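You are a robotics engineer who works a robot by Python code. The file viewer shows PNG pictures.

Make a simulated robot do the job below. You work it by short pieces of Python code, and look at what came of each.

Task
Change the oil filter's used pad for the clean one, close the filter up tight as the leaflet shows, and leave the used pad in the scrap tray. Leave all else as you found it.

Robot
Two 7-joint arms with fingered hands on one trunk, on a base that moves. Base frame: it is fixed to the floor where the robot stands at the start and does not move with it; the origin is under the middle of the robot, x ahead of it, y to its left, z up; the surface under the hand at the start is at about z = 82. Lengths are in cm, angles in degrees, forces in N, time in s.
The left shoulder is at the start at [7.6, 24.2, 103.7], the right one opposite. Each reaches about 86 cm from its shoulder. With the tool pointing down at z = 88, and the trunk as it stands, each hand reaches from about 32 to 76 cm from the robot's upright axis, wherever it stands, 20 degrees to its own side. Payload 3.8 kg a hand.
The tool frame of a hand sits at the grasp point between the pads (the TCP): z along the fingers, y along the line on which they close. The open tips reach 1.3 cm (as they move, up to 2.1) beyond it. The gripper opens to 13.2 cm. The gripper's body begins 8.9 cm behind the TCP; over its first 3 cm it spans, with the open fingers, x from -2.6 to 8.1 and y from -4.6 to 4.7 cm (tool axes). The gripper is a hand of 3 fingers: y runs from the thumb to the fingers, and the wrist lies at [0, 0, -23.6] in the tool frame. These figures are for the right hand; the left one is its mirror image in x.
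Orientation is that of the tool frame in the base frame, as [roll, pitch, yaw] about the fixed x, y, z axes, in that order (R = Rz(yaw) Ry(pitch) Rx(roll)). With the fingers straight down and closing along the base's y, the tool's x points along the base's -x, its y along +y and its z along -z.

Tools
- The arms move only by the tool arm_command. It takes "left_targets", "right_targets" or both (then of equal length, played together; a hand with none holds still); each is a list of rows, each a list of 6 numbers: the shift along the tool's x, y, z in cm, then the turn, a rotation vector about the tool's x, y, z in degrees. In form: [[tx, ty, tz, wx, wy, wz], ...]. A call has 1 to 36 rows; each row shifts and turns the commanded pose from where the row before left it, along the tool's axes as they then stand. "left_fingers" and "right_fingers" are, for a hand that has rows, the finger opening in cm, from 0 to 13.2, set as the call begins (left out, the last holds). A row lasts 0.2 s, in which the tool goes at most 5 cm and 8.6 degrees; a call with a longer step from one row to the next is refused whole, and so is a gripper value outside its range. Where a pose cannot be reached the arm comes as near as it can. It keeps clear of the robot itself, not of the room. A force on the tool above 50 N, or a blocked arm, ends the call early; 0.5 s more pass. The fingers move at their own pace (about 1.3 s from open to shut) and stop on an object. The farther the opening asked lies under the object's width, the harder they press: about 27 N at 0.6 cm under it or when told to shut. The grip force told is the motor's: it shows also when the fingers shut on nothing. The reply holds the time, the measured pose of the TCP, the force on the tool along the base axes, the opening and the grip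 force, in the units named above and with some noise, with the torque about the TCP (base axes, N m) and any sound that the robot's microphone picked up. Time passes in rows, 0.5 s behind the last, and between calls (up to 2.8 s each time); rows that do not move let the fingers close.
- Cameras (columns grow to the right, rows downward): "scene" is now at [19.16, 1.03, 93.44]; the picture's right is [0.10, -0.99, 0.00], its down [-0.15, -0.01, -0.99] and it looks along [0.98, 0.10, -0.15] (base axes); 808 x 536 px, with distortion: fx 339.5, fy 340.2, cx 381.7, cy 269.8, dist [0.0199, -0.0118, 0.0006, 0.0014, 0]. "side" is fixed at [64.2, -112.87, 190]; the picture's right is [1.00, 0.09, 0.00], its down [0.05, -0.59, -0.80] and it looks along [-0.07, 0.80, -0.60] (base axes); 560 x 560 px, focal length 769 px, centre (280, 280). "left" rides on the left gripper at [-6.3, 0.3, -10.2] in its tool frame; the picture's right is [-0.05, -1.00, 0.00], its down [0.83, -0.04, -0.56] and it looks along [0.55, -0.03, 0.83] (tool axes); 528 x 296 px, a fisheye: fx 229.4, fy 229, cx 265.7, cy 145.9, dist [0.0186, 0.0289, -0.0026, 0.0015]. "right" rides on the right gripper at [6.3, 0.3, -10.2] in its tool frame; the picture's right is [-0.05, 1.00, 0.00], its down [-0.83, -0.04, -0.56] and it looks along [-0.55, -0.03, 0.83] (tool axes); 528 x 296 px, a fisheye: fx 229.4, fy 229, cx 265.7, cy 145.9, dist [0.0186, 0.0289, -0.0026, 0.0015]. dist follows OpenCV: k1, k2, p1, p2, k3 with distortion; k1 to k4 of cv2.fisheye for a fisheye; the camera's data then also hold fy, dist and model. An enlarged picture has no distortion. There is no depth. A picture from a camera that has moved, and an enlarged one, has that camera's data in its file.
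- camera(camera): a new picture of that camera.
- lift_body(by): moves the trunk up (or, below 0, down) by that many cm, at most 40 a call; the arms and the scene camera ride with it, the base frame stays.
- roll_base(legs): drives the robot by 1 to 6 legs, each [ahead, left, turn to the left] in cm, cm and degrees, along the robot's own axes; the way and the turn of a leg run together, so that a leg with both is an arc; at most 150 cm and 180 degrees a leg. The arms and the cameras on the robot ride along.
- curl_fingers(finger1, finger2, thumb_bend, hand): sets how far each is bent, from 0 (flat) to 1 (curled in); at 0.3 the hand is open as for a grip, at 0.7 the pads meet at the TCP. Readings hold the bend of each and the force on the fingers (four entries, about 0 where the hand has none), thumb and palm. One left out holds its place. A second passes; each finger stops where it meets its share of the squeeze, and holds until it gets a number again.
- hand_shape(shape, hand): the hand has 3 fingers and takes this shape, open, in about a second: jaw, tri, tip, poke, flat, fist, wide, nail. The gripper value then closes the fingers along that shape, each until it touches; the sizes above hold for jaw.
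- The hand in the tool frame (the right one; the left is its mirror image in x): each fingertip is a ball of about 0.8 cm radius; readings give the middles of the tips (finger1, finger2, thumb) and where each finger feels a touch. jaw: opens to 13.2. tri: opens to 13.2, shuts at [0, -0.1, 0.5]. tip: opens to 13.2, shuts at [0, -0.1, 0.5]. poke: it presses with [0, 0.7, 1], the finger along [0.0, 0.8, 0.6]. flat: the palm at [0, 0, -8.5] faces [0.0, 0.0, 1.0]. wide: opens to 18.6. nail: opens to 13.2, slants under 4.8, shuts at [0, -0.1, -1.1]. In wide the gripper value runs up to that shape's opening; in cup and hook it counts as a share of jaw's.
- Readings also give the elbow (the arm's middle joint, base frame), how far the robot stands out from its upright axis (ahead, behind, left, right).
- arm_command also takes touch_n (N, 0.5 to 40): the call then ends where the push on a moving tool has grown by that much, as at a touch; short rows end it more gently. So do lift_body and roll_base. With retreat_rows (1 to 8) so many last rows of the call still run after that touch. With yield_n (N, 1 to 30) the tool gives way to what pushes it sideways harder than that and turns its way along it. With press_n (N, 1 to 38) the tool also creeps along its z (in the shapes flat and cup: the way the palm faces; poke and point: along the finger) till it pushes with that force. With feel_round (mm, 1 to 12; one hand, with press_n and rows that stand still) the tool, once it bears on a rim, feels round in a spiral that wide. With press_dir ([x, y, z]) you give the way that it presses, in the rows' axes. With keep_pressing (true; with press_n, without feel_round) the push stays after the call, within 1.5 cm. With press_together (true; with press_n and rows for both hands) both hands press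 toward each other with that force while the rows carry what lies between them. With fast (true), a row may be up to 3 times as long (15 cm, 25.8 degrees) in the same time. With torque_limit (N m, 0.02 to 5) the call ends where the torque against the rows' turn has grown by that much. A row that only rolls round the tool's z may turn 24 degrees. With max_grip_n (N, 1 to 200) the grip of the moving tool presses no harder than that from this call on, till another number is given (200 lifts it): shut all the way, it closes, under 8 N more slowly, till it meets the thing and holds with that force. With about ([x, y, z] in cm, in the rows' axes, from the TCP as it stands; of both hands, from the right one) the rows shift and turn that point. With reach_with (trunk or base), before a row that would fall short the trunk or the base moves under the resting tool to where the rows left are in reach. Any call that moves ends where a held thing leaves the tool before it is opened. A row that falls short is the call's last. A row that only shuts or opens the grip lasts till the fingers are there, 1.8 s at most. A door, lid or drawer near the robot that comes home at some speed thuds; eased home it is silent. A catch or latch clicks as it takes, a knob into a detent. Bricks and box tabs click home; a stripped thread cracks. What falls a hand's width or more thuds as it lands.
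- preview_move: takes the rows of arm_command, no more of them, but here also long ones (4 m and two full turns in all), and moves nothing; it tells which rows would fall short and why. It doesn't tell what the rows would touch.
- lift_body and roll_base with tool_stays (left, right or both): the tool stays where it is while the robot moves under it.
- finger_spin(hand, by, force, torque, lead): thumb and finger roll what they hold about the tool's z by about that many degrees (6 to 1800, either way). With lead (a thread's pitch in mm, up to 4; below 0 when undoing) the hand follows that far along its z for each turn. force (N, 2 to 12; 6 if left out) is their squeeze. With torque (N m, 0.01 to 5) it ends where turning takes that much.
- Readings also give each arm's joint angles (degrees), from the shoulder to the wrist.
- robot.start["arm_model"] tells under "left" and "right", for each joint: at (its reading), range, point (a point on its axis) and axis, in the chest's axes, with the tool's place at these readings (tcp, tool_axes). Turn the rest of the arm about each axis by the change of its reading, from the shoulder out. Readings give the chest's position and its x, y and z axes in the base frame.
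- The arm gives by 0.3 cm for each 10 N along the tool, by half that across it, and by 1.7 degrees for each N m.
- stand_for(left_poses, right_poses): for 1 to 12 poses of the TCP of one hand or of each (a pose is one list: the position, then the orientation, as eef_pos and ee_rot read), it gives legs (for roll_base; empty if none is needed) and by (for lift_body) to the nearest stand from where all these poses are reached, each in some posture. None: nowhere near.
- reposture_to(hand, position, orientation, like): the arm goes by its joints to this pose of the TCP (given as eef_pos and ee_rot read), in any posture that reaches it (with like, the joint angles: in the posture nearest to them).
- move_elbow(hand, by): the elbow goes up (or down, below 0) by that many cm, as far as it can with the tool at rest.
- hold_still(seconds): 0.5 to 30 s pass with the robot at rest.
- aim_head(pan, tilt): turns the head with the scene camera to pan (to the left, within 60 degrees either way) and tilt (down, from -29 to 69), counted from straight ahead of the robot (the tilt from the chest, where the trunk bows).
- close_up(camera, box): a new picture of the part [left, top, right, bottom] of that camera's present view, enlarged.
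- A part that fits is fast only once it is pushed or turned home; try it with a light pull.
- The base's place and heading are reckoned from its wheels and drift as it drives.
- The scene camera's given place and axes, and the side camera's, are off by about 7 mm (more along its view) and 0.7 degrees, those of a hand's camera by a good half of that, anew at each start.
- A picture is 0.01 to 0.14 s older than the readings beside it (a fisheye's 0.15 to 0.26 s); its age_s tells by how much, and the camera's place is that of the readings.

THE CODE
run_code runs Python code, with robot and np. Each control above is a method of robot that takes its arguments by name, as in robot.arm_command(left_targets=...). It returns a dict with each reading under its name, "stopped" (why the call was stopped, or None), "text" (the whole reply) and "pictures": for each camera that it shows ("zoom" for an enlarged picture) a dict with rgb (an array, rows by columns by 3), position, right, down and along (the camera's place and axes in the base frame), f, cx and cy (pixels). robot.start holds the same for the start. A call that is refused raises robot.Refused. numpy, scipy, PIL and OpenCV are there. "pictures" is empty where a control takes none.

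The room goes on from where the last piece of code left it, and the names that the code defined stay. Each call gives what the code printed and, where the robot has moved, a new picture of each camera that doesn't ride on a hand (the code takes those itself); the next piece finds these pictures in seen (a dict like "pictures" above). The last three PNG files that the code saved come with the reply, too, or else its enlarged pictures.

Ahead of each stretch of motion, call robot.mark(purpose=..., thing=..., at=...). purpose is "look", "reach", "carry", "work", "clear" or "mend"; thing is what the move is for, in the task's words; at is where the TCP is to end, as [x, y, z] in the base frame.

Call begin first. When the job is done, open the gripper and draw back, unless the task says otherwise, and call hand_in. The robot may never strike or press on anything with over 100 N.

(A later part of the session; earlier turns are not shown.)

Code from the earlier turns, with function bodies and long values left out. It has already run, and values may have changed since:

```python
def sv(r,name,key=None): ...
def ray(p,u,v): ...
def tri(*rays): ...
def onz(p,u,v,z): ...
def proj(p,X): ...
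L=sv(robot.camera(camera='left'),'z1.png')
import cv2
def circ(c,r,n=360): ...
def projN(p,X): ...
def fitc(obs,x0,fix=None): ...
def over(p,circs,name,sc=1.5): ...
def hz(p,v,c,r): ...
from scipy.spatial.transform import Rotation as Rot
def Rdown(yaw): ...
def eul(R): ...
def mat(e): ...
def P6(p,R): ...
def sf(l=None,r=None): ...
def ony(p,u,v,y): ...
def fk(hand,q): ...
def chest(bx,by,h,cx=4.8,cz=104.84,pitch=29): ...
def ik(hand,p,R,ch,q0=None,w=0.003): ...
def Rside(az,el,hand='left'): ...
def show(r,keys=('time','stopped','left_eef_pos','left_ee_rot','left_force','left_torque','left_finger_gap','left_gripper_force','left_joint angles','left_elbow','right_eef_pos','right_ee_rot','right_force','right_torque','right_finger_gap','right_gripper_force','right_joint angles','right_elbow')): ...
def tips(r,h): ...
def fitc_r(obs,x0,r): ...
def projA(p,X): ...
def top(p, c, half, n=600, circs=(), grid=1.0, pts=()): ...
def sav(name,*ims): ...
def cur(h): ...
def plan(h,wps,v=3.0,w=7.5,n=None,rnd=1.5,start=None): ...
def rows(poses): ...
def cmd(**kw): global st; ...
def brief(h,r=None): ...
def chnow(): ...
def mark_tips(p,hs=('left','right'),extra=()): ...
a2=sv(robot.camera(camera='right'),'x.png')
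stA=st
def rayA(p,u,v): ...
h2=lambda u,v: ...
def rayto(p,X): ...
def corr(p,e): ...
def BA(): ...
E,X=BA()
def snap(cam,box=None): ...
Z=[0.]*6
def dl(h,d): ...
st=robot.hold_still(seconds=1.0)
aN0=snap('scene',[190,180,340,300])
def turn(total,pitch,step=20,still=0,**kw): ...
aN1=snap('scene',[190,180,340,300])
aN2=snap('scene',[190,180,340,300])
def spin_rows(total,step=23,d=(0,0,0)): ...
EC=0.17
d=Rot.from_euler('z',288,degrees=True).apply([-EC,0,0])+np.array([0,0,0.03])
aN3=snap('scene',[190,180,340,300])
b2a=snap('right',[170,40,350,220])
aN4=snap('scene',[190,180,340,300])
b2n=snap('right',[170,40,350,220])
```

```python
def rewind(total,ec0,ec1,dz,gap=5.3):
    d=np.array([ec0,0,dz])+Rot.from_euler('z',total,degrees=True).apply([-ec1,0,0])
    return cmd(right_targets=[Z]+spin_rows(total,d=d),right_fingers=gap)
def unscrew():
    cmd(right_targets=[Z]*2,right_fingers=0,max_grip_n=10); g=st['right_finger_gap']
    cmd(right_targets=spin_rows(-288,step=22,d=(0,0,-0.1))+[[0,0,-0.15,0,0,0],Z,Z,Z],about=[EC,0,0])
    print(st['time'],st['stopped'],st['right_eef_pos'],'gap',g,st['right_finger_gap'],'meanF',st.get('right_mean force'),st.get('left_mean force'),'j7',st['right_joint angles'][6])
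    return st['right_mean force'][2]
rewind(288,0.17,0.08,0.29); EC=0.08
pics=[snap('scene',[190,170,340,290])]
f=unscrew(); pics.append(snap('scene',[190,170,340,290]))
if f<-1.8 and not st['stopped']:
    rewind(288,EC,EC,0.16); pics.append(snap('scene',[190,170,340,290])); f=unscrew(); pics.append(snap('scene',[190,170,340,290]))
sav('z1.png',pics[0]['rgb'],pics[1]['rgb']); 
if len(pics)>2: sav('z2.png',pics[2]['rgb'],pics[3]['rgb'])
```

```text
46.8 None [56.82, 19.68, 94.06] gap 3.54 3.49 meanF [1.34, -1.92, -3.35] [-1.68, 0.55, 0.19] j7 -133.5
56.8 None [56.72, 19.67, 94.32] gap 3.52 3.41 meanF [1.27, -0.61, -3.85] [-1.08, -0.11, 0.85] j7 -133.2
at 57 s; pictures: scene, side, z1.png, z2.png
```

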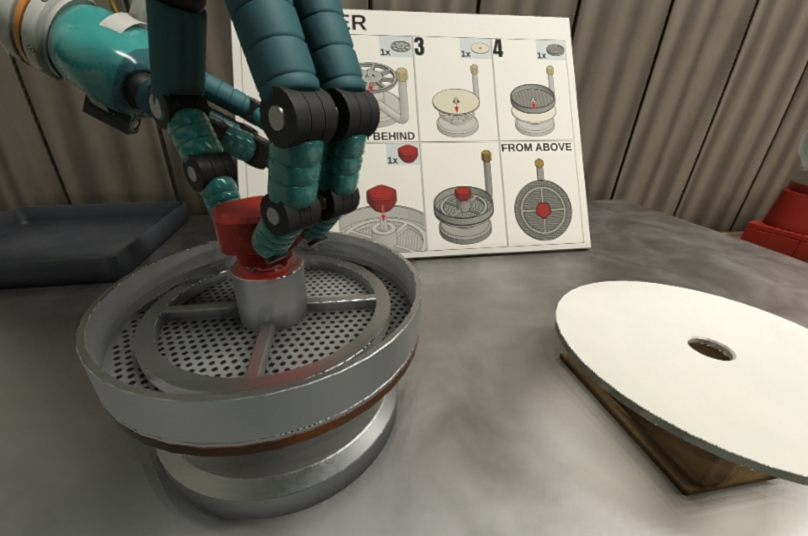

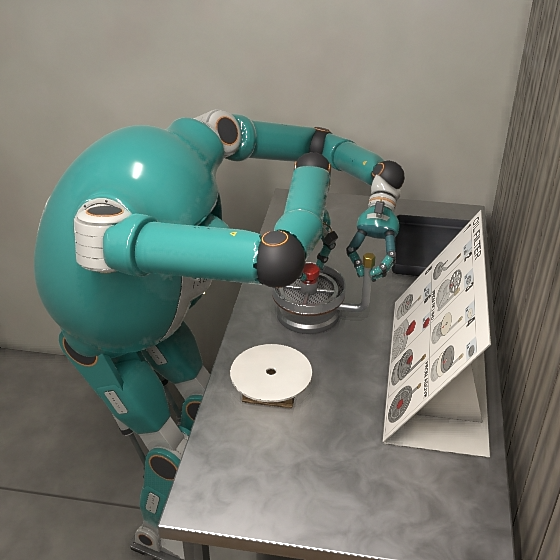

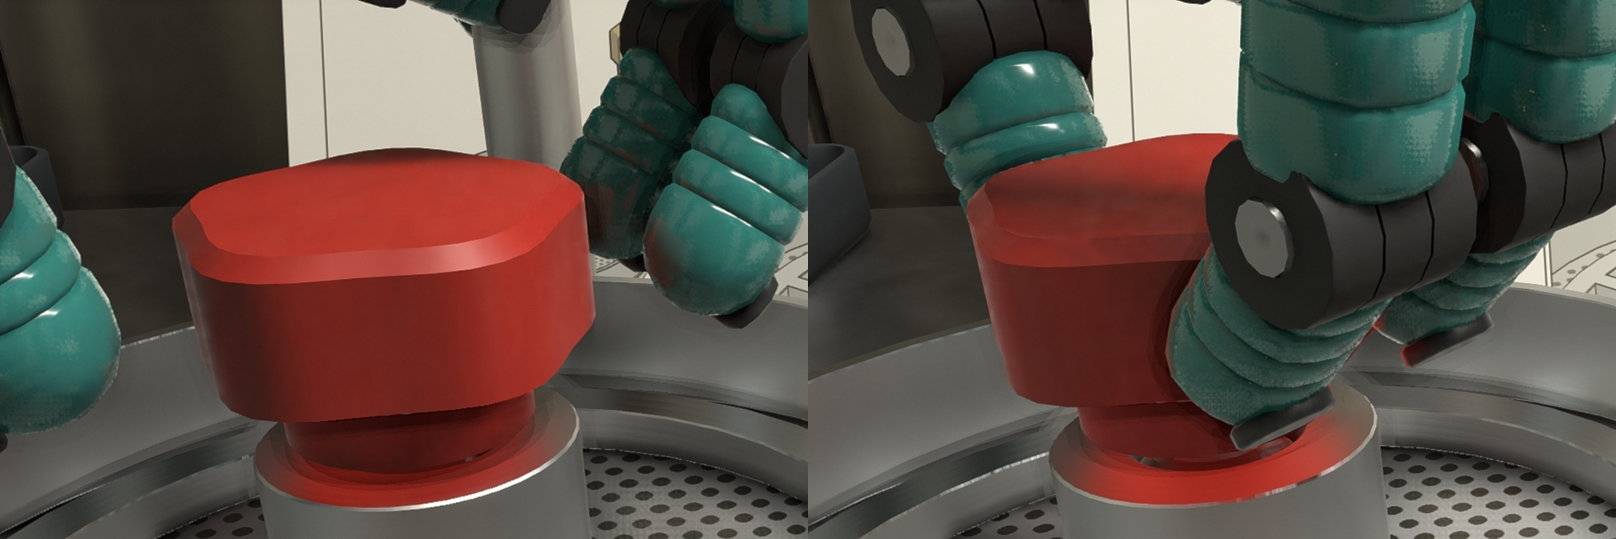

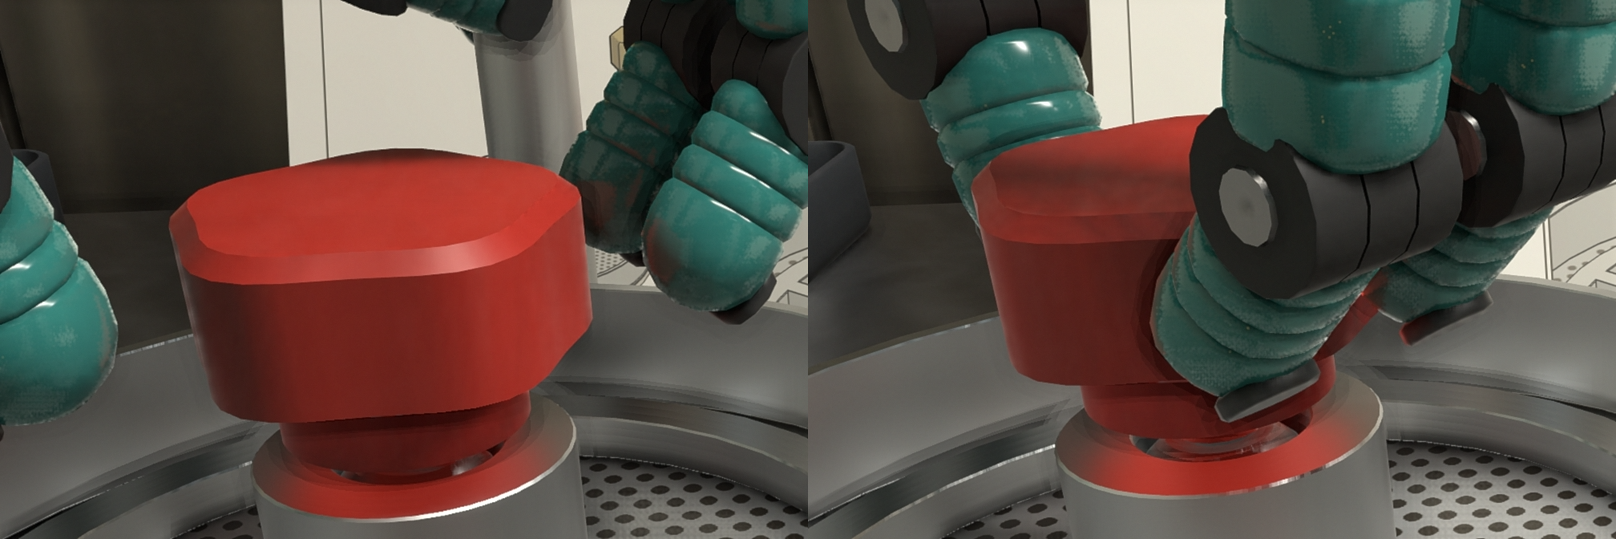

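```python
NS=3
for i in range(3):
    rewind(288,EC,EC,0.16); p0=snap('scene',[190,170,340,290]); f=unscrew(); NS+=1; p1=snap('scene',[190,170,340,290])
    if f>-1.8 or st['stopped']: break
print(NS); sav('z1.png',p0['rgb'],p1['rgb'])
```

```text
67.2 None [56.68, 19.54, 94.49] gap 3.42 3.29 meanF [1.56, -1.67, -4.24] [-1.53, 0.3, 0.26] j7 -133.5
77.5 None [56.71, 19.54, 94.71] gap 3.41 3.39 meanF [-0.42, -0.23, -0.5] [-0.44, -0.4, 0.1] j7 -133.6
5
at 78 s; pictures: scene, side, z1.png
```

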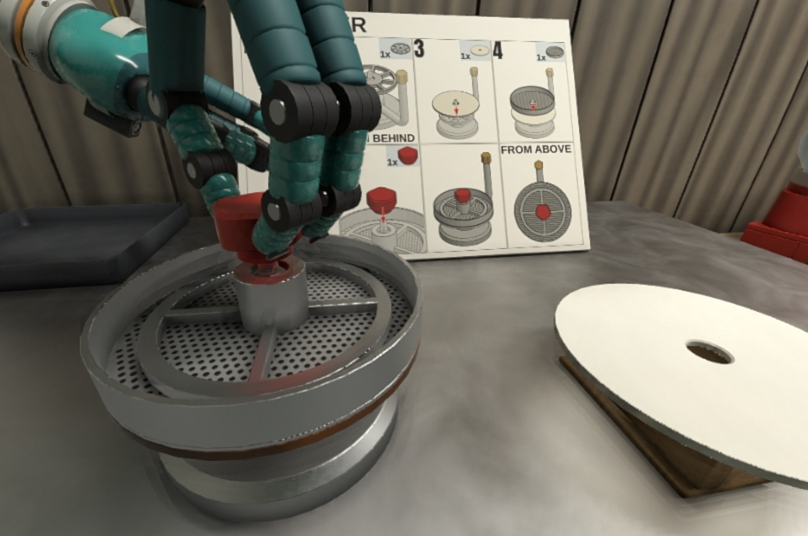

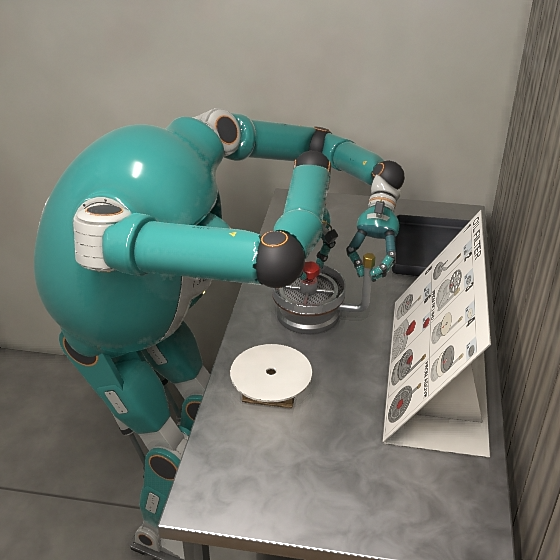

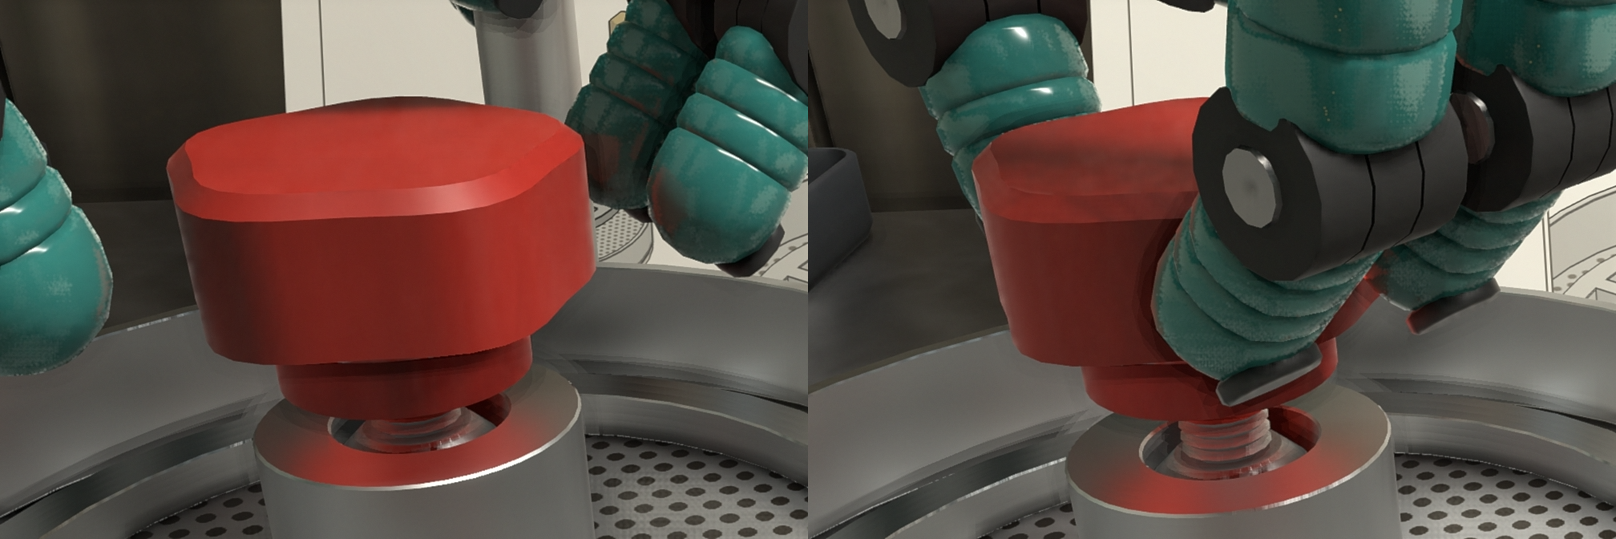

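```python
bN=snap('right',[170,40,350,220]); stN=st
NUTP=np.array([65.0,3.0]); RN=Rdown(59.3); RL=Rdown(-45)
robot.mark(purpose='carry',thing="oil filter's red nut",at=[65,3,84])
p,R=cur('right'); pl,Rl=cur('left')
rp=plan('right',[(p+[0,0,4.5],R),(np.r_[62,8,97.5],Rdown(85)),(np.r_[NUTP,92],RN),(np.r_[NUTP,85.0],RN)],v=2.2,w=7.5,rnd=1.0)
n=len(rp)-1; print(n)
lp=plan('left',[(pl-Rl[:,2]*7,Rl),([66,38,102],RL)],n=n-3); lp=[lp[0]]*3+lp
print(robot.preview_move(left_targets=rows(lp),right_targets=rows(rp))['text'])
print(np.array([p for p,R in rp]).round(1))
```

```text
18
every row is in reach
left fingertips at the last pose, as now bent (base frame): [[67.8, 38.1, 101.4], [66.0, 39.8, 101.4], [64.9, 37.0, 101.5]]
right fingertips at the last pose, as now bent (base frame): [[62.2, 3.4, 84.4], [63.5, 5.4, 84.4], [67.2, 1.8, 84.5]]
[[56.7 19.5 94.7]
 [56.7 19.5 95.5]
 [56.7 19.5 97.1]
 [56.9 19.2 98.8]
 [57.5 17.9 99. ]
 [58.3 16.2 98.7]
 [59.1 14.4 98.5]
 [59.8 12.7 98.2]
 [60.6 11.1 98. ]
 [61.4  9.3 97.7]
 [62.2  7.8 97.1]
 [62.9  6.5 95.8]
 [63.7  5.2 94.5]
 [64.4  3.9 93. ]
 [64.9  3.1 91.4]
 [65.   3.  89.5]
 [65.   3.  87.4]
 [65.   3.  85.8]
 [65.   3.  85. ]]
at 78 s; pictures: scene, side, 132_zoom.png
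```

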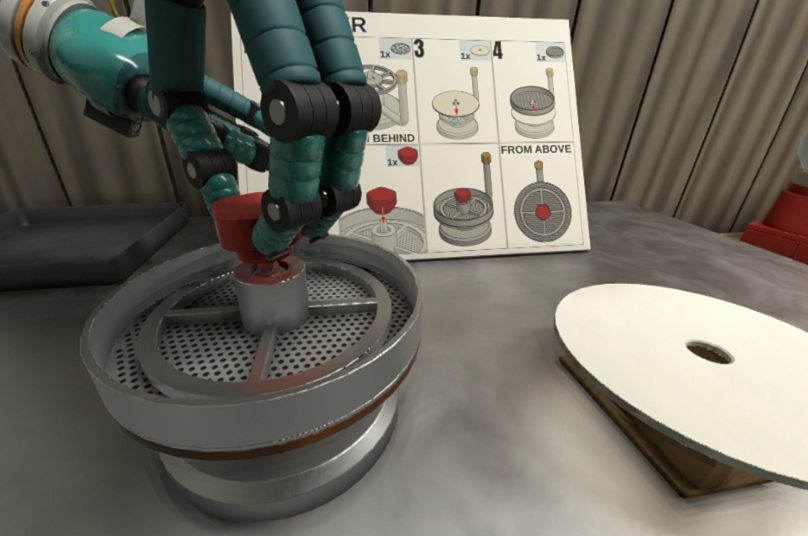

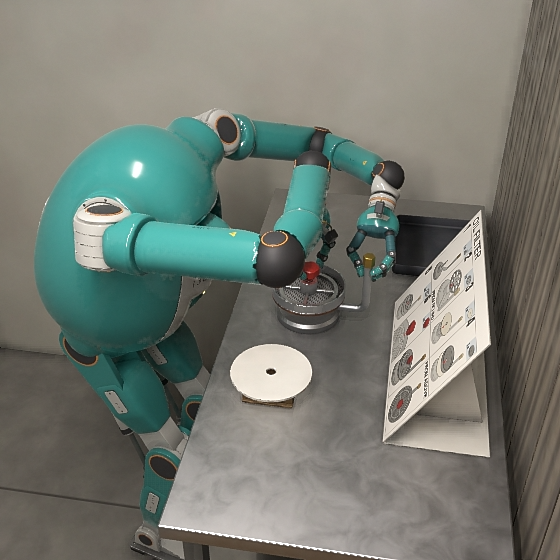

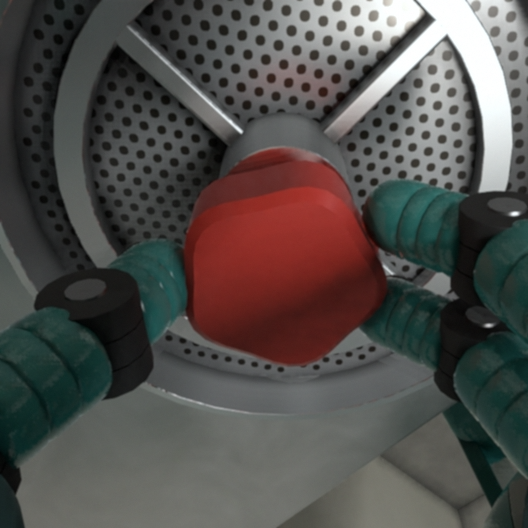

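```python
cmd(left_targets=rows(lp),right_targets=rows(rp),left_fingers=6.0); brief('right'); brief('left')
cmd(right_targets=[[0,0,0.3,0,0,0]]*6,touch_n=2.0); brief('right'); print([l for l in st['text'].split('\n') if not l.startswith(('left_','right_'))][:3])
g1=snap('scene',[80,190,480,470]); sav('z1.png',g1['rgb'])
g2=snap('scene',[400,180,620,360]); sav('z2.png',mark_tips(g2))
g3=snap('scene',[205,220,340,320]); sav('z3.png',g3['rgb'])
```

```text
right t 81.6 stop None p [65.02, 3.17, 85.09] rot [-179.9, 0.3, -120.6] F [0.0, -0.5, 0.1] T [0.01, -0.02, -0.02] gap 3.39 grip 10.5 
    q [98.7, 45.8, -77.9, 100.3, 86.4, -82.6, -88.3] elbow [47.8, -21.19, 112.37] tips [[1.12, 2.55, 0.49], [-1.26, 2.48, 0.55], [0.05, -2.6, 0.42]] ff [5.8, 4.3, 0.1, 0.0, 10.0, 0.1]
left t 81.6 stop None p [65.93, 38.02, 101.9] rot [180.0, 0.1, 135.0] F [-0.3, -0.4, 1.5] T [-0.03, -0.02, -0.01] gap 5.97 grip 0.0 
    q [82.7, 84.4, -37.7, 122.4, -74.3, 104.7, -58.7] elbow [56.47, 65.19, 117.1] tips [[-1.26, 3.77, 0.48], [1.23, 3.88, 0.48], [0.03, -3.97, 0.4]] ff [0.0, 0.0, 0.0, 0.0, 0.0, 0.0]
right t 82.9 stop stopped in row 4 (right hand): the force on the tool changed by as much as was asked; the commanded pose now lies on the row's line, as far along as the tool got p [65.01, 3.06, 84.22] rot [180.0, 0.3, -120.6] F [0.1, -0.2, 1.0] T [-0.01, 0.02, 0.02] gap 3.43 grip 10.0 
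    q [98.1, 45.5, -78.2, 100.0, 85.8, -82.1, -88.4] elbow [48.24, -21.14, 112.0] tips [[1.12, 2.55, 0.49], [-1.26, 2.48, 0.55], [0.05, -2.6, 0.42]] ff [6.0, 4.4, 0.0, 0.1, 10.5, 0.1]
['time: 82.9', "right joints allow a turn about the tool's z of: [260.0, -80.0]", 'trunk travel left (down, up): [-42.8, 5.3]']
at 83 s; pictures: scene, side, z1.png, z2.png, z3.png
```

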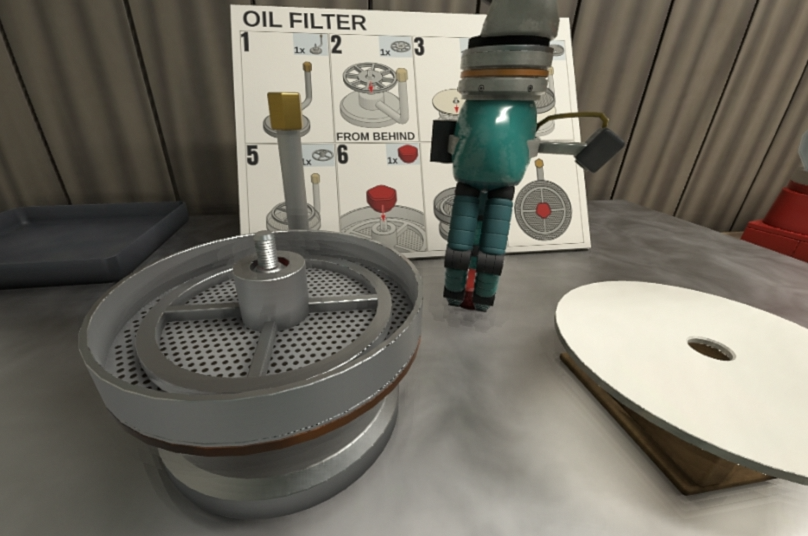

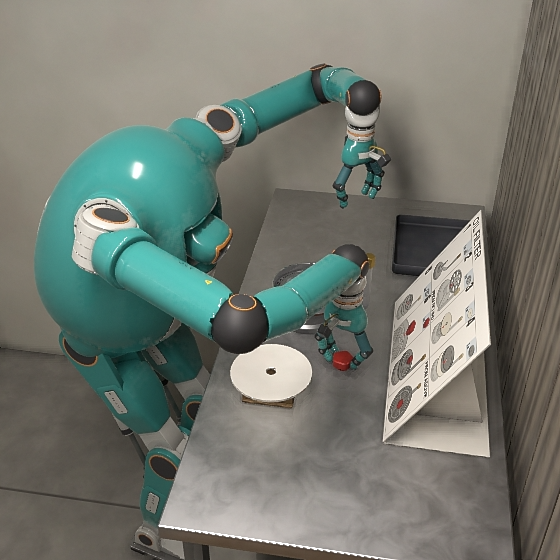

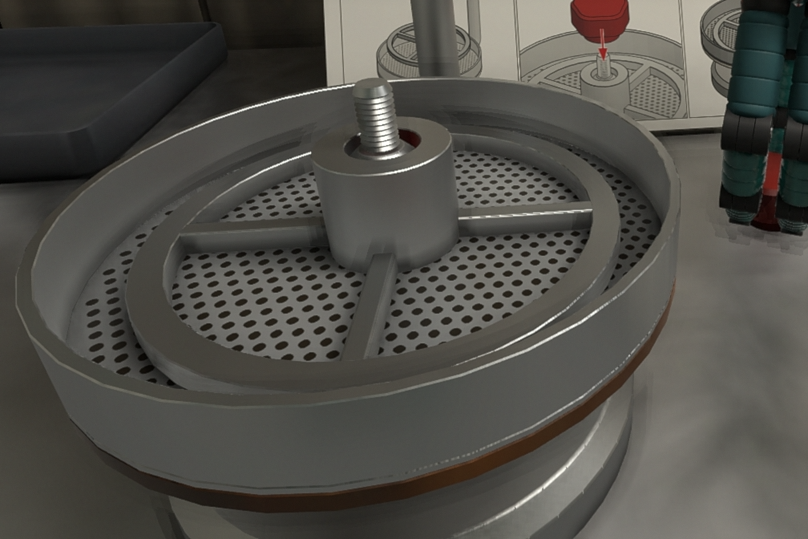

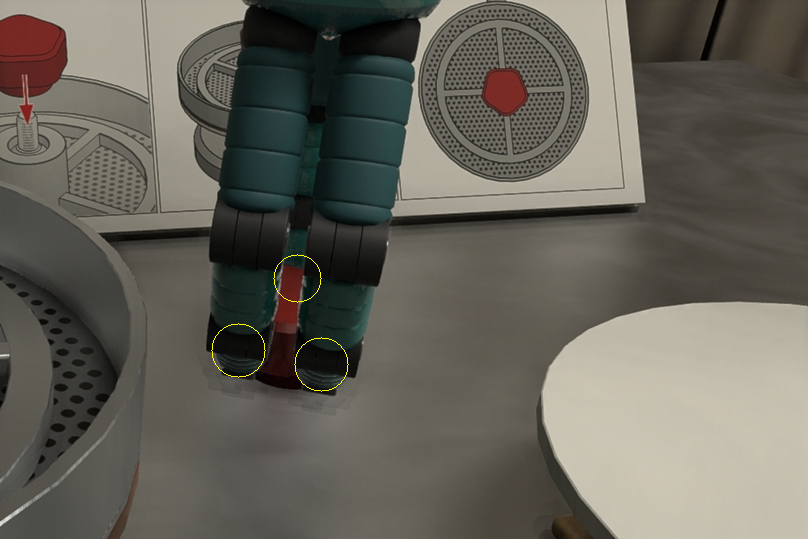

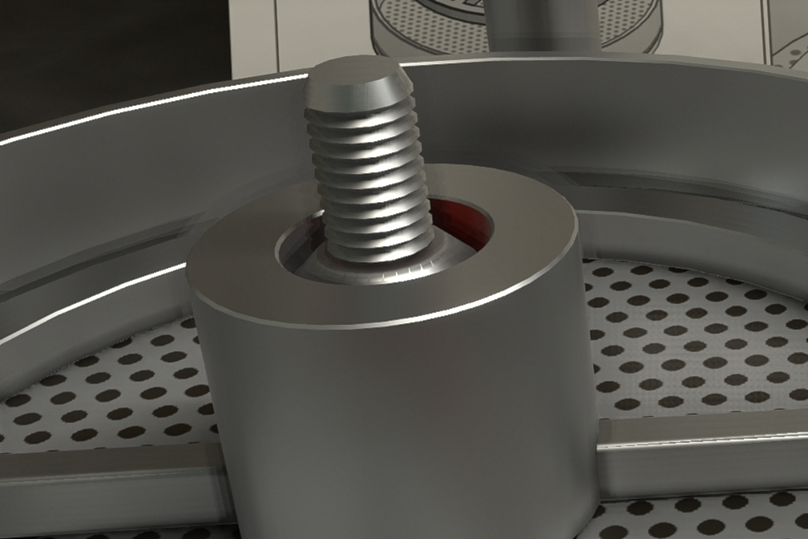

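```python
NUTPOSE=(np.array([65.0,3.08,84.2]),RN)
hub=fitc_r([(g3,[(186,268),(578,212),(330,327),(450,310),(240,314),(540,268),(470,165),(250,195),(540,179)])],[56.7,19.6,91.5],1.72); print(hub)
rim3=fitc_r([(g1,[(17,290),(680,195),(250,407),(100,385),(450,375),(600,307),(250,110),(500,80),(100,183),(620,115)])],[56.7,19.6,90.5],7.8); print(rim3)
sav('z1.png',top(g3,[56.7,19.6,91.55],2.5,500,circs=[(hub[0],1.72)]),top(g3,[56.7,19.6,93.2],2.5,500))
Lc=snap('left'); sav('z2.png',top(Lc,[56.7,19.6,90.55],9,600,circs=[(rim3[0],7.8)]),top(g1,[56.7,19.6,90.55],9,600,circs=[(rim3[0],7.8)]))
print(tri(rayA(g3,358,68),(np.r_[hub[0][:2],0],np.array([0,0,1.]))))
```

```text
(array([55.78, 19.37, 91.93]), np.float64(3.7375942405091696))
(array([56.26, 19.45, 90.61]), np.float64(5.4095856144413474))
(array([55.78, 19.37, 93.56]), [0.0068540597609742645, 0.00685405976098559])
at 83 s; pictures: z1.png, z2.png
```

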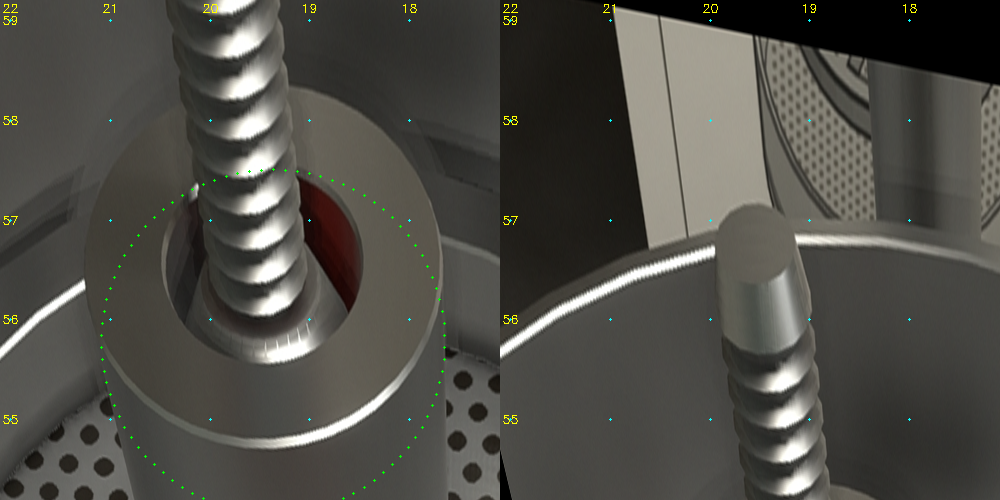

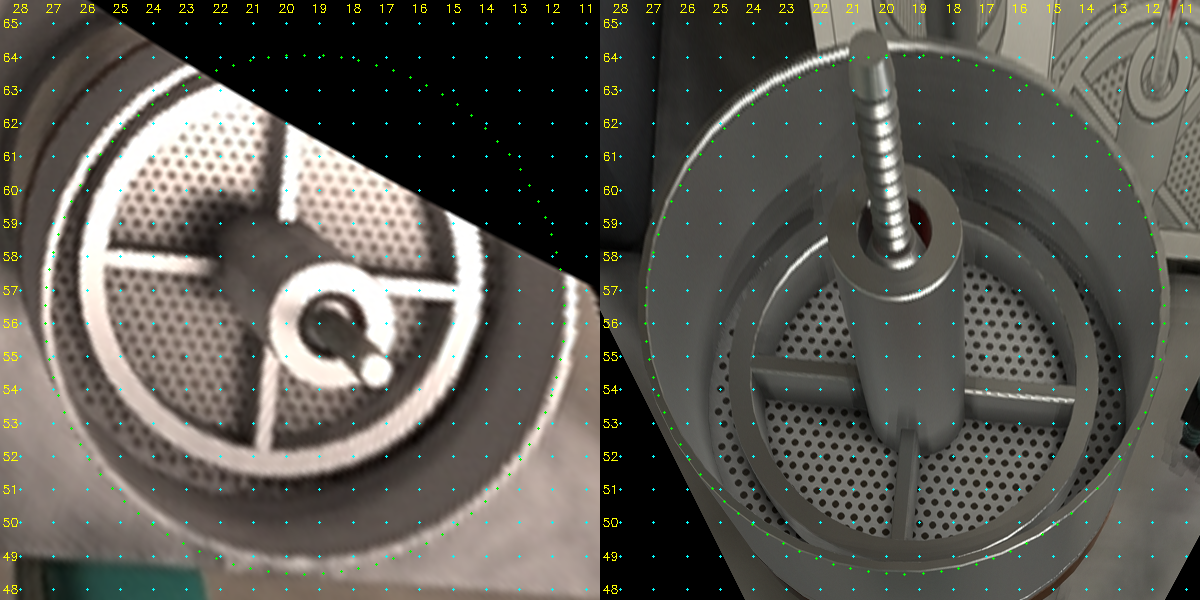

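```python
AX=np.array([56.57,19.5]); RW=Rdown(45)
robot.mark(purpose='reach',thing="oil filter's hold-down wheel",at=[AX[0],AX[1],91.1])
p,R=cur('right')
rp=plan('right',[(p+[0,0,7],R),(np.r_[62,9,97],Rdown(52)),(np.r_[AX,97.5],RW),(np.r_[AX,91.1],RW)],v=2.5,rnd=1.2)
cmd(right_targets=[Z]+rows(rp),right_fingers=5.4); brief('right')
b2=snap('right',[170,40,350,220]); a1=snap('scene',[160,190,380,350]); sav('z1.png',mark_tips(a1))
sav('z2.png',mark_tips(b2),top(b2,[56.6,19.5,91.55],3.5,528,pts=[st['right_eef_pos']],circs=[(AX,1.8)]))
gn=snap('scene',[430,250,520,330]); sav('z3.png',top(gn,[65,3,84.55],3.5,500,pts=[NUTPOSE[0]]))
```

```text
right t 87.5 stop None p [56.6, 19.58, 91.1] rot [179.8, -0.3, -135.1] F [-0.1, 0.0, -0.6] T [-0.01, -0.04, -0.03] gap 5.35 grip 0.0 
    q [111.5, 26.8, -76.6, 106.4, 93.2, -86.6, -46.6] elbow [52.46, -10.17, 116.49] tips [[1.23, 3.54, 0.48], [-1.24, 3.38, 0.45], [-0.04, -3.56, 0.47]] ff [0.0, 0.1, 0.0, 0.1, 0.1, 0.0]
at 87 s; pictures: scene, side, z1.png, z2.png, z3.png
```

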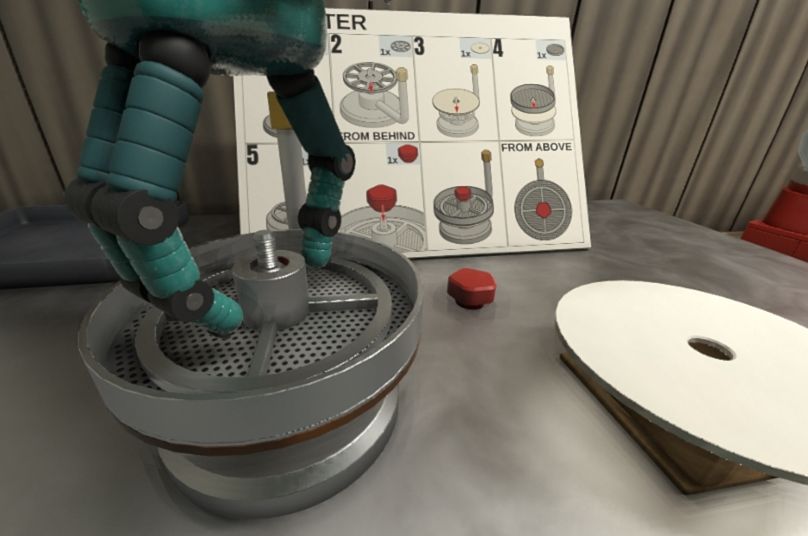

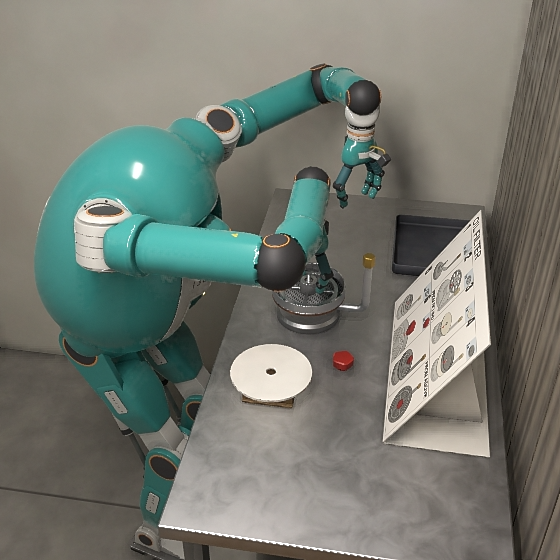

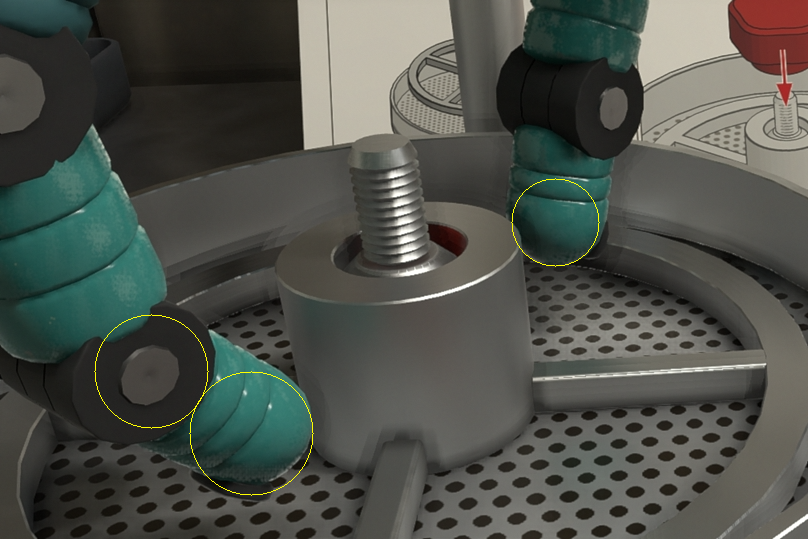

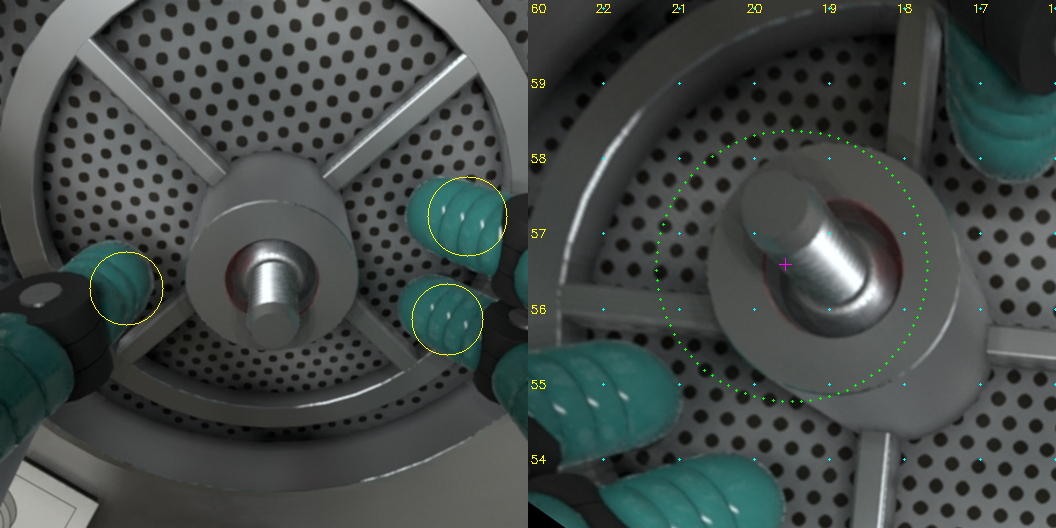

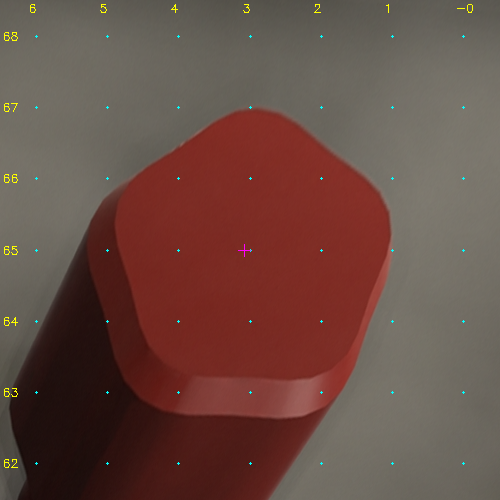

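```python
def rawcam(c):
    return list(robot.camera(camera=c)['pictures'].values())[0]
def intool(p,r,h):
    R=mat(r[h+'_ee_rot']); t=np.array(r[h+'_eef_pos']); return R.T@(p['position']-t), R.T@np.c_[p['right'],p['down'],p['along']]
np.set_printoptions(precision=3,suppress=True)
for p,r in [(rawcam('right'),st),(a2,stA)]: print(*intool(p,r,'right'),sep='\n')
for p,r in [(rawcam('left'),st),(L,robot.start)]: print(*intool(p,r,'left'),sep='\n')
print(E)
```

```text
[  6.262   0.208 -10.097]
[[-0.052 -0.83  -0.556]
 [ 0.999 -0.043 -0.029]
 [-0.    -0.557  0.831]]
[  6.209   0.485 -10.143]
[[-0.053 -0.831 -0.554]
 [ 0.999 -0.044 -0.03 ]
 [ 0.    -0.555  0.832]]
[ -6.265   0.42  -10.281]
[[-0.051  0.832  0.552]
 [-0.999 -0.043 -0.028]
 [ 0.001 -0.553  0.833]]
[ -6.422   0.49  -10.281]
[[-0.051  0.832  0.553]
 [-0.999 -0.042 -0.027]
 [ 0.001 -0.553  0.833]]
{'scene': array([-0.525,  0.635, -0.606,  0.431, -0.169, -0.443]), 'right': array([-0.167,  0.047, -0.343, -0.225,  0.289,  0.249]), 'left': array([ 0.007, -0.077,  0.077, -0.153, -0.038,  0.173])}
at 87 s; pictures: none, as the robot has not moved
```

```python
np.set_printoptions(precision=2,suppress=True)
cmd(right_targets=[dl('right',[-0.03,-0.17,0]),Z,Z,Z],right_fingers=0,max_grip_n=12); brief('right'); print(st.get('right_touch'),st.get('right_mean force'))
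b2=snap('right',[170,40,350,220]); bW=b2; a1=snap('scene',[160,190,380,350]); sav('z1.png',mark_tips(a1)); sav('z2.png',mark_tips(b2))
```

```text
right t 88.7 stop None p [56.53, 19.45, 91.12] rot [179.8, 0.0, -134.9] F [-1.3, 1.3, -0.8] T [0.0, 0.02, 0.01] gap 2.79 grip 0.1 
    q [111.3, 27.1, -76.6, 106.6, 93.2, -86.6, -46.7] elbow [52.88, -10.25, 116.48] tips [[1.26, 2.08, 0.5], [-1.21, 2.05, 0.54], [0.01, -2.65, 0.53]] ff [0.2, 0.9, 0.0, 0.0, 0.6, 0.0]
[None, [-0.79, 1.44, 0.6], [0.17, -1.77, 0.43]] [0.02, -0.1, 0.33]
at 89 s; pictures: scene, side, z1.png, z2.png
```

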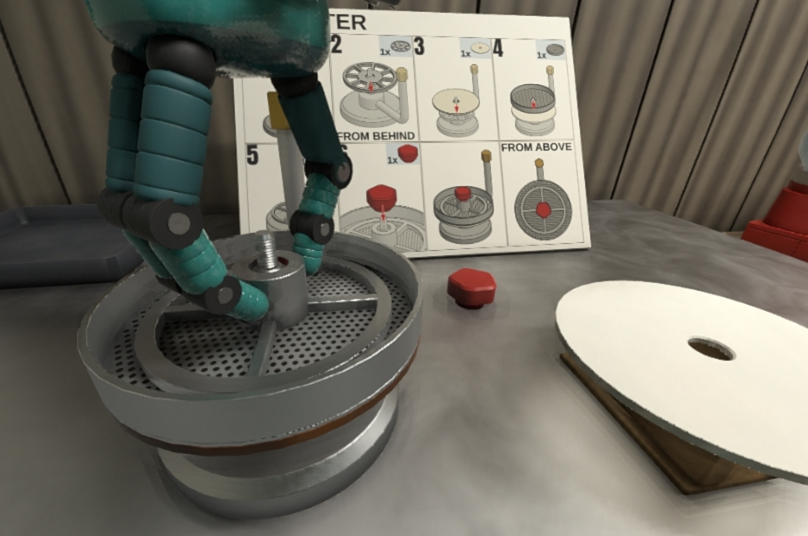

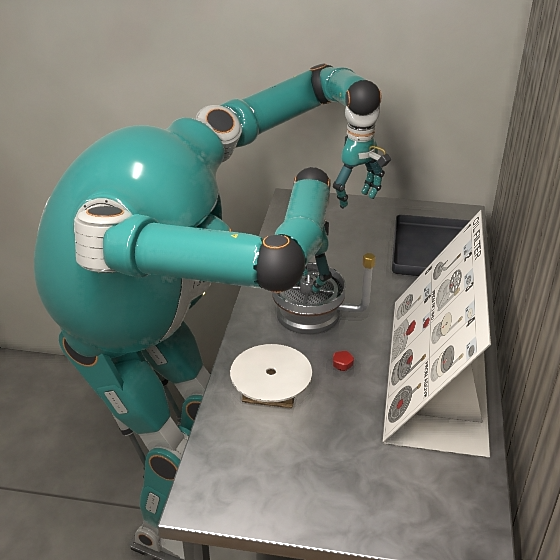

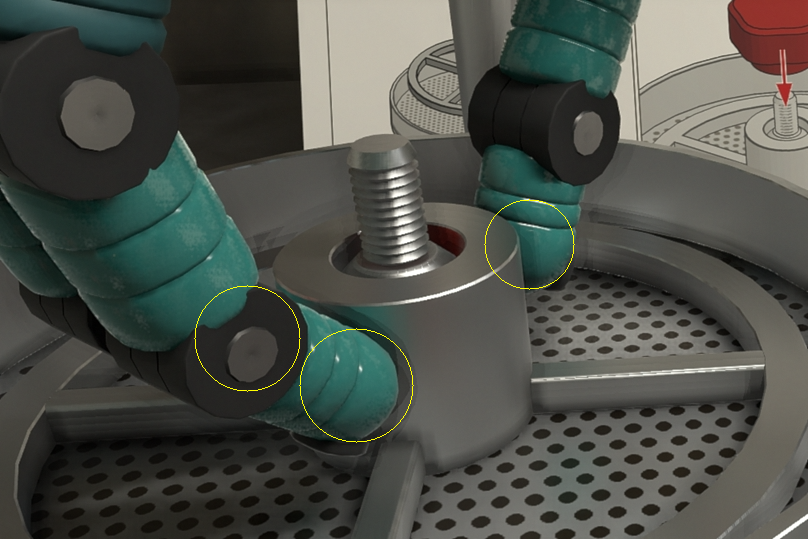

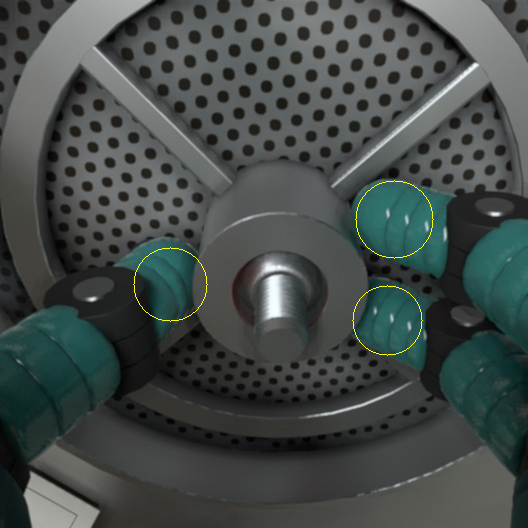

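```python
robot.mark(purpose='carry',thing="oil filter's hold-down wheel",at=[60,-20,84.6])
cmd(right_targets=[Z,Z]); brief('right'); print(st.get('right_touch'),st.get('right_mean force')); stW=st
cmd(right_targets=[[0,0,-0.5,0,0,0]]*13,touch_n=5); brief('right')
a1=snap('scene',[100,100,440,380]); sav('z1.png',mark_tips(a1)); b2=snap('right',[170,40,350,220]); sav('z2.png',bW['rgb'],b2['rgb'])
```

```text
right t 89.6 stop None p [56.56, 19.43, 91.1] rot [179.8, 0.0, -134.9] F [0.3, 0.3, 1.1] T [-0.01, 0.03, -0.01] gap 2.7 grip 9.5 
    q [111.3, 27.1, -76.6, 106.6, 93.1, -86.5, -46.8] elbow [52.88, -10.25, 116.48] tips [[1.2, 1.9, 0.52], [-1.21, 1.84, 0.53], [-0.04, -2.42, 0.35]] ff [3.7, 3.7, 0.1, 0.0, 7.1, 0.0]
[[0.99, 1.49, 0.43], [-0.92, 1.37, 0.51], [0.19, -1.85, 0.37]] [0.09, 0.45, -0.09]
right t 92.5 stop None p [56.54, 19.41, 97.66] rot [179.9, 0.0, -134.9] F [-0.3, 0.5, -2.4] T [0.04, 0.01, -0.01] gap 2.63 grip 11.7 
    q [116.4, 28.7, -70.6, 105.5, 100.1, -91.9, -47.4] elbow [52.54, -10.3, 119.72] tips [[1.2, 1.9, 0.52], [-1.21, 1.84, 0.53], [0.02, -2.33, 0.36]] ff [5.6, 5.7, 0.1, 0.0, 10.6, 0.0]
at 93 s; pictures: scene, side, z1.png, z2.png
```

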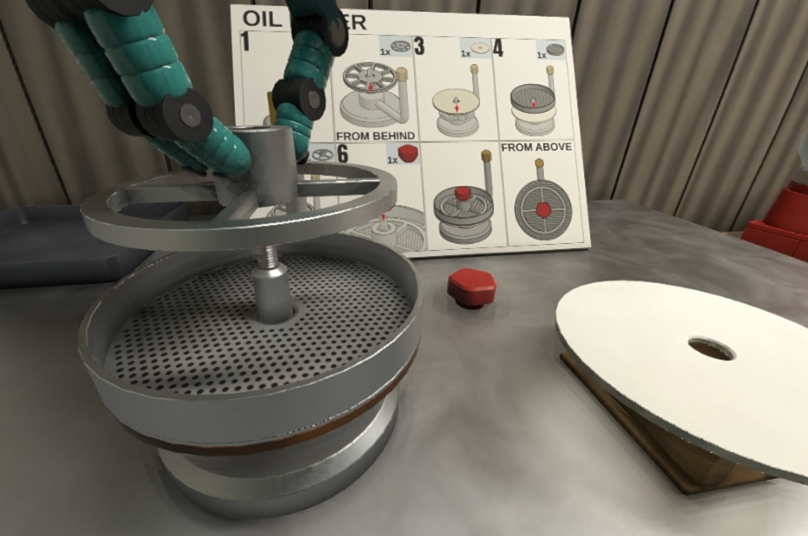

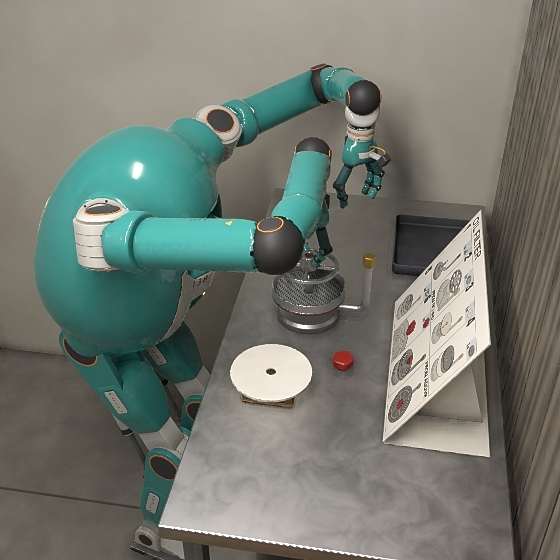

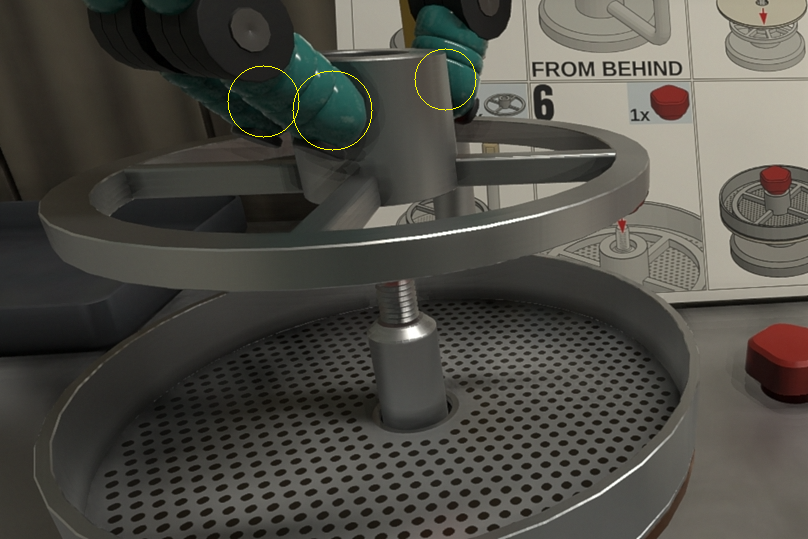

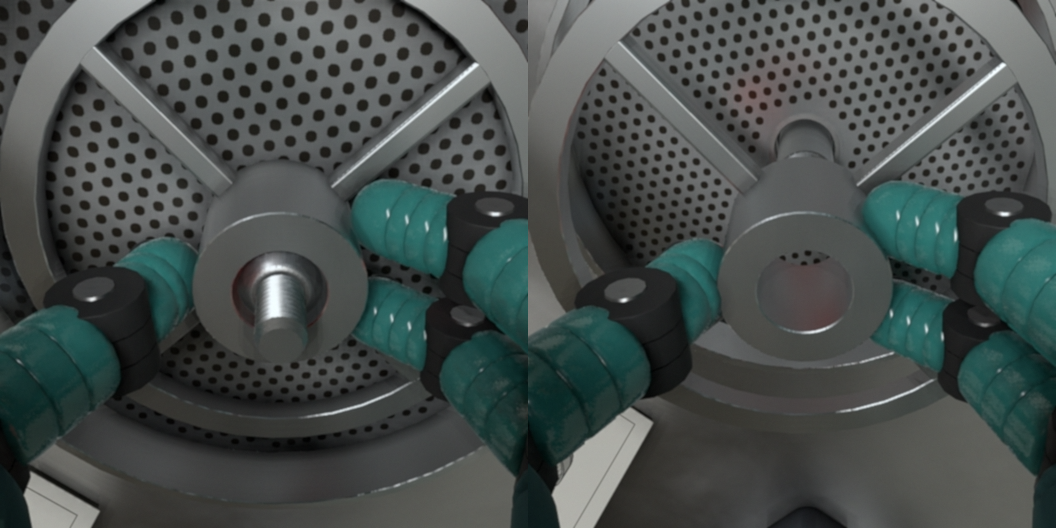

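```python
st=robot.hand_shape(shape='wide',hand='left'); brief('left')
WP=np.array([60.0,-20.0])
rp=plan('right',[(np.r_[58,4,97.7],RW),(np.r_[WP,93],RW),(np.r_[WP,85.3],RW)],v=3.0,rnd=2.0); n=len(rp)-1
lp=plan('left',[(np.r_[AX+[0.5,1],100],RL),(np.r_[AX[0]-0.05,AX[1]-0.07,94],RL)],n=n-4); lp=[lp[0]]*4+lp
print(n,robot.preview_move(left_targets=rows(lp),right_targets=rows(rp))['text'])
print(min(np.linalg.norm((a[0]-b[0])[:2]) for a,b in zip(lp,rp)))
cmd(left_targets=rows(lp),right_targets=rows(rp),left_fingers=17.4); brief('right'); brief('left')
cmd(right_targets=[[0,0,0.3,0,0,0]]*6,touch_n=2.5); brief('right')
a1=snap('scene',[0,60,480,480]); sav('z1.png',mark_tips(a1)); b3=snap('left'); sav('z2.png',cv2.resize(mark_tips(b3),None,fx=2,fy=2)); sav('z3.png',snap('right')['rgb'])
```

```text
left t 93.4 stop None p [65.93, 38.0, 101.88] rot [-179.9, 0.0, 135.0] F [-0.4, 0.1, 0.4] T [0.0, -0.01, 0.02] gap 15.25 grip 0.0 
    q [82.7, 84.4, -37.7, 122.4, -74.3, 104.7, -58.8] elbow [56.47, 65.19, 117.1] tips [[-1.17, 10.0, -1.09], [1.27, 10.18, -1.26], [-0.01, -9.79, -1.09]] ff [0.0, 0.1, 0.0, 0.0, 0.1, 0.1]
18 every row is in reach
left fingertips at the last pose, as now bent (base frame): [[64.5, 25.7, 95.3], [62.9, 27.5, 95.3], [49.4, 12.4, 95.4]]
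right fingertips at the last pose, as now bent (base frame): [[57.7, -19.5, 84.9], [59.5, -17.8, 84.9], [61.6, -21.7, 85.0]]
20.82691047659254
right t 97.6 stop None p [59.99, -20.1, 85.22] rot [-179.5, -0.2, -135.1] F [-0.1, -0.9, -2.1] T [0.0, 0.03, 0.0] gap 2.67 grip 12.1 
    q [86.5, 77.8, -72.8, 104.9, 89.8, -78.6, -102.5] elbow [33.53, -32.83, 114.7] tips [[1.2, 1.9, 0.52], [-1.16, 1.78, 0.43], [0.02, -2.33, 0.36]] ff [5.1, 6.9, 0.0, 0.0, 10.8, 0.0]
left t 97.6 stop None p [56.54, 19.44, 94.02] rot [-179.9, 0.0, 135.0] F [-0.2, 0.0, 0.1] T [0.02, -0.03, -0.03] gap 17.24 grip 0.1 
    q [97.4, 50.2, -61.3, 127.4, -86.2, 97.4, -22.0] elbow [65.07, 47.83, 113.87] tips [[-1.28, 9.48, -0.8], [1.22, 9.43, -0.86], [-0.02, -9.63, -1.02]] ff [0.1, 0.0, 0.0, 0.1, 0.0, 0.1]
right t 99.0 stop stopped in row 4 (right hand): the force on the tool changed by as much as was asked; the commanded pose now lies on the row's line, as far along as the tool got p [59.97, -19.91, 84.61] rot [-179.5, -0.2, -135.1] F [-0.1, -0.3, -2.4] T [0.0, -0.03, 0.0] gap 2.72 grip 11.7 
    q [85.8, 77.4, -72.9, 104.8, 89.1, -78.0, -102.4] elbow [33.92, -32.87, 114.37] tips [[1.14, 1.89, 0.51], [-1.16, 1.78, 0.43], [0.02, -2.45, 0.43]] ff [5.3, 7.0, 0.0, 0.0, 10.9, 0.1]
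at 99 s; pictures: scene, side, z1.png, z2.png, z3.png
```

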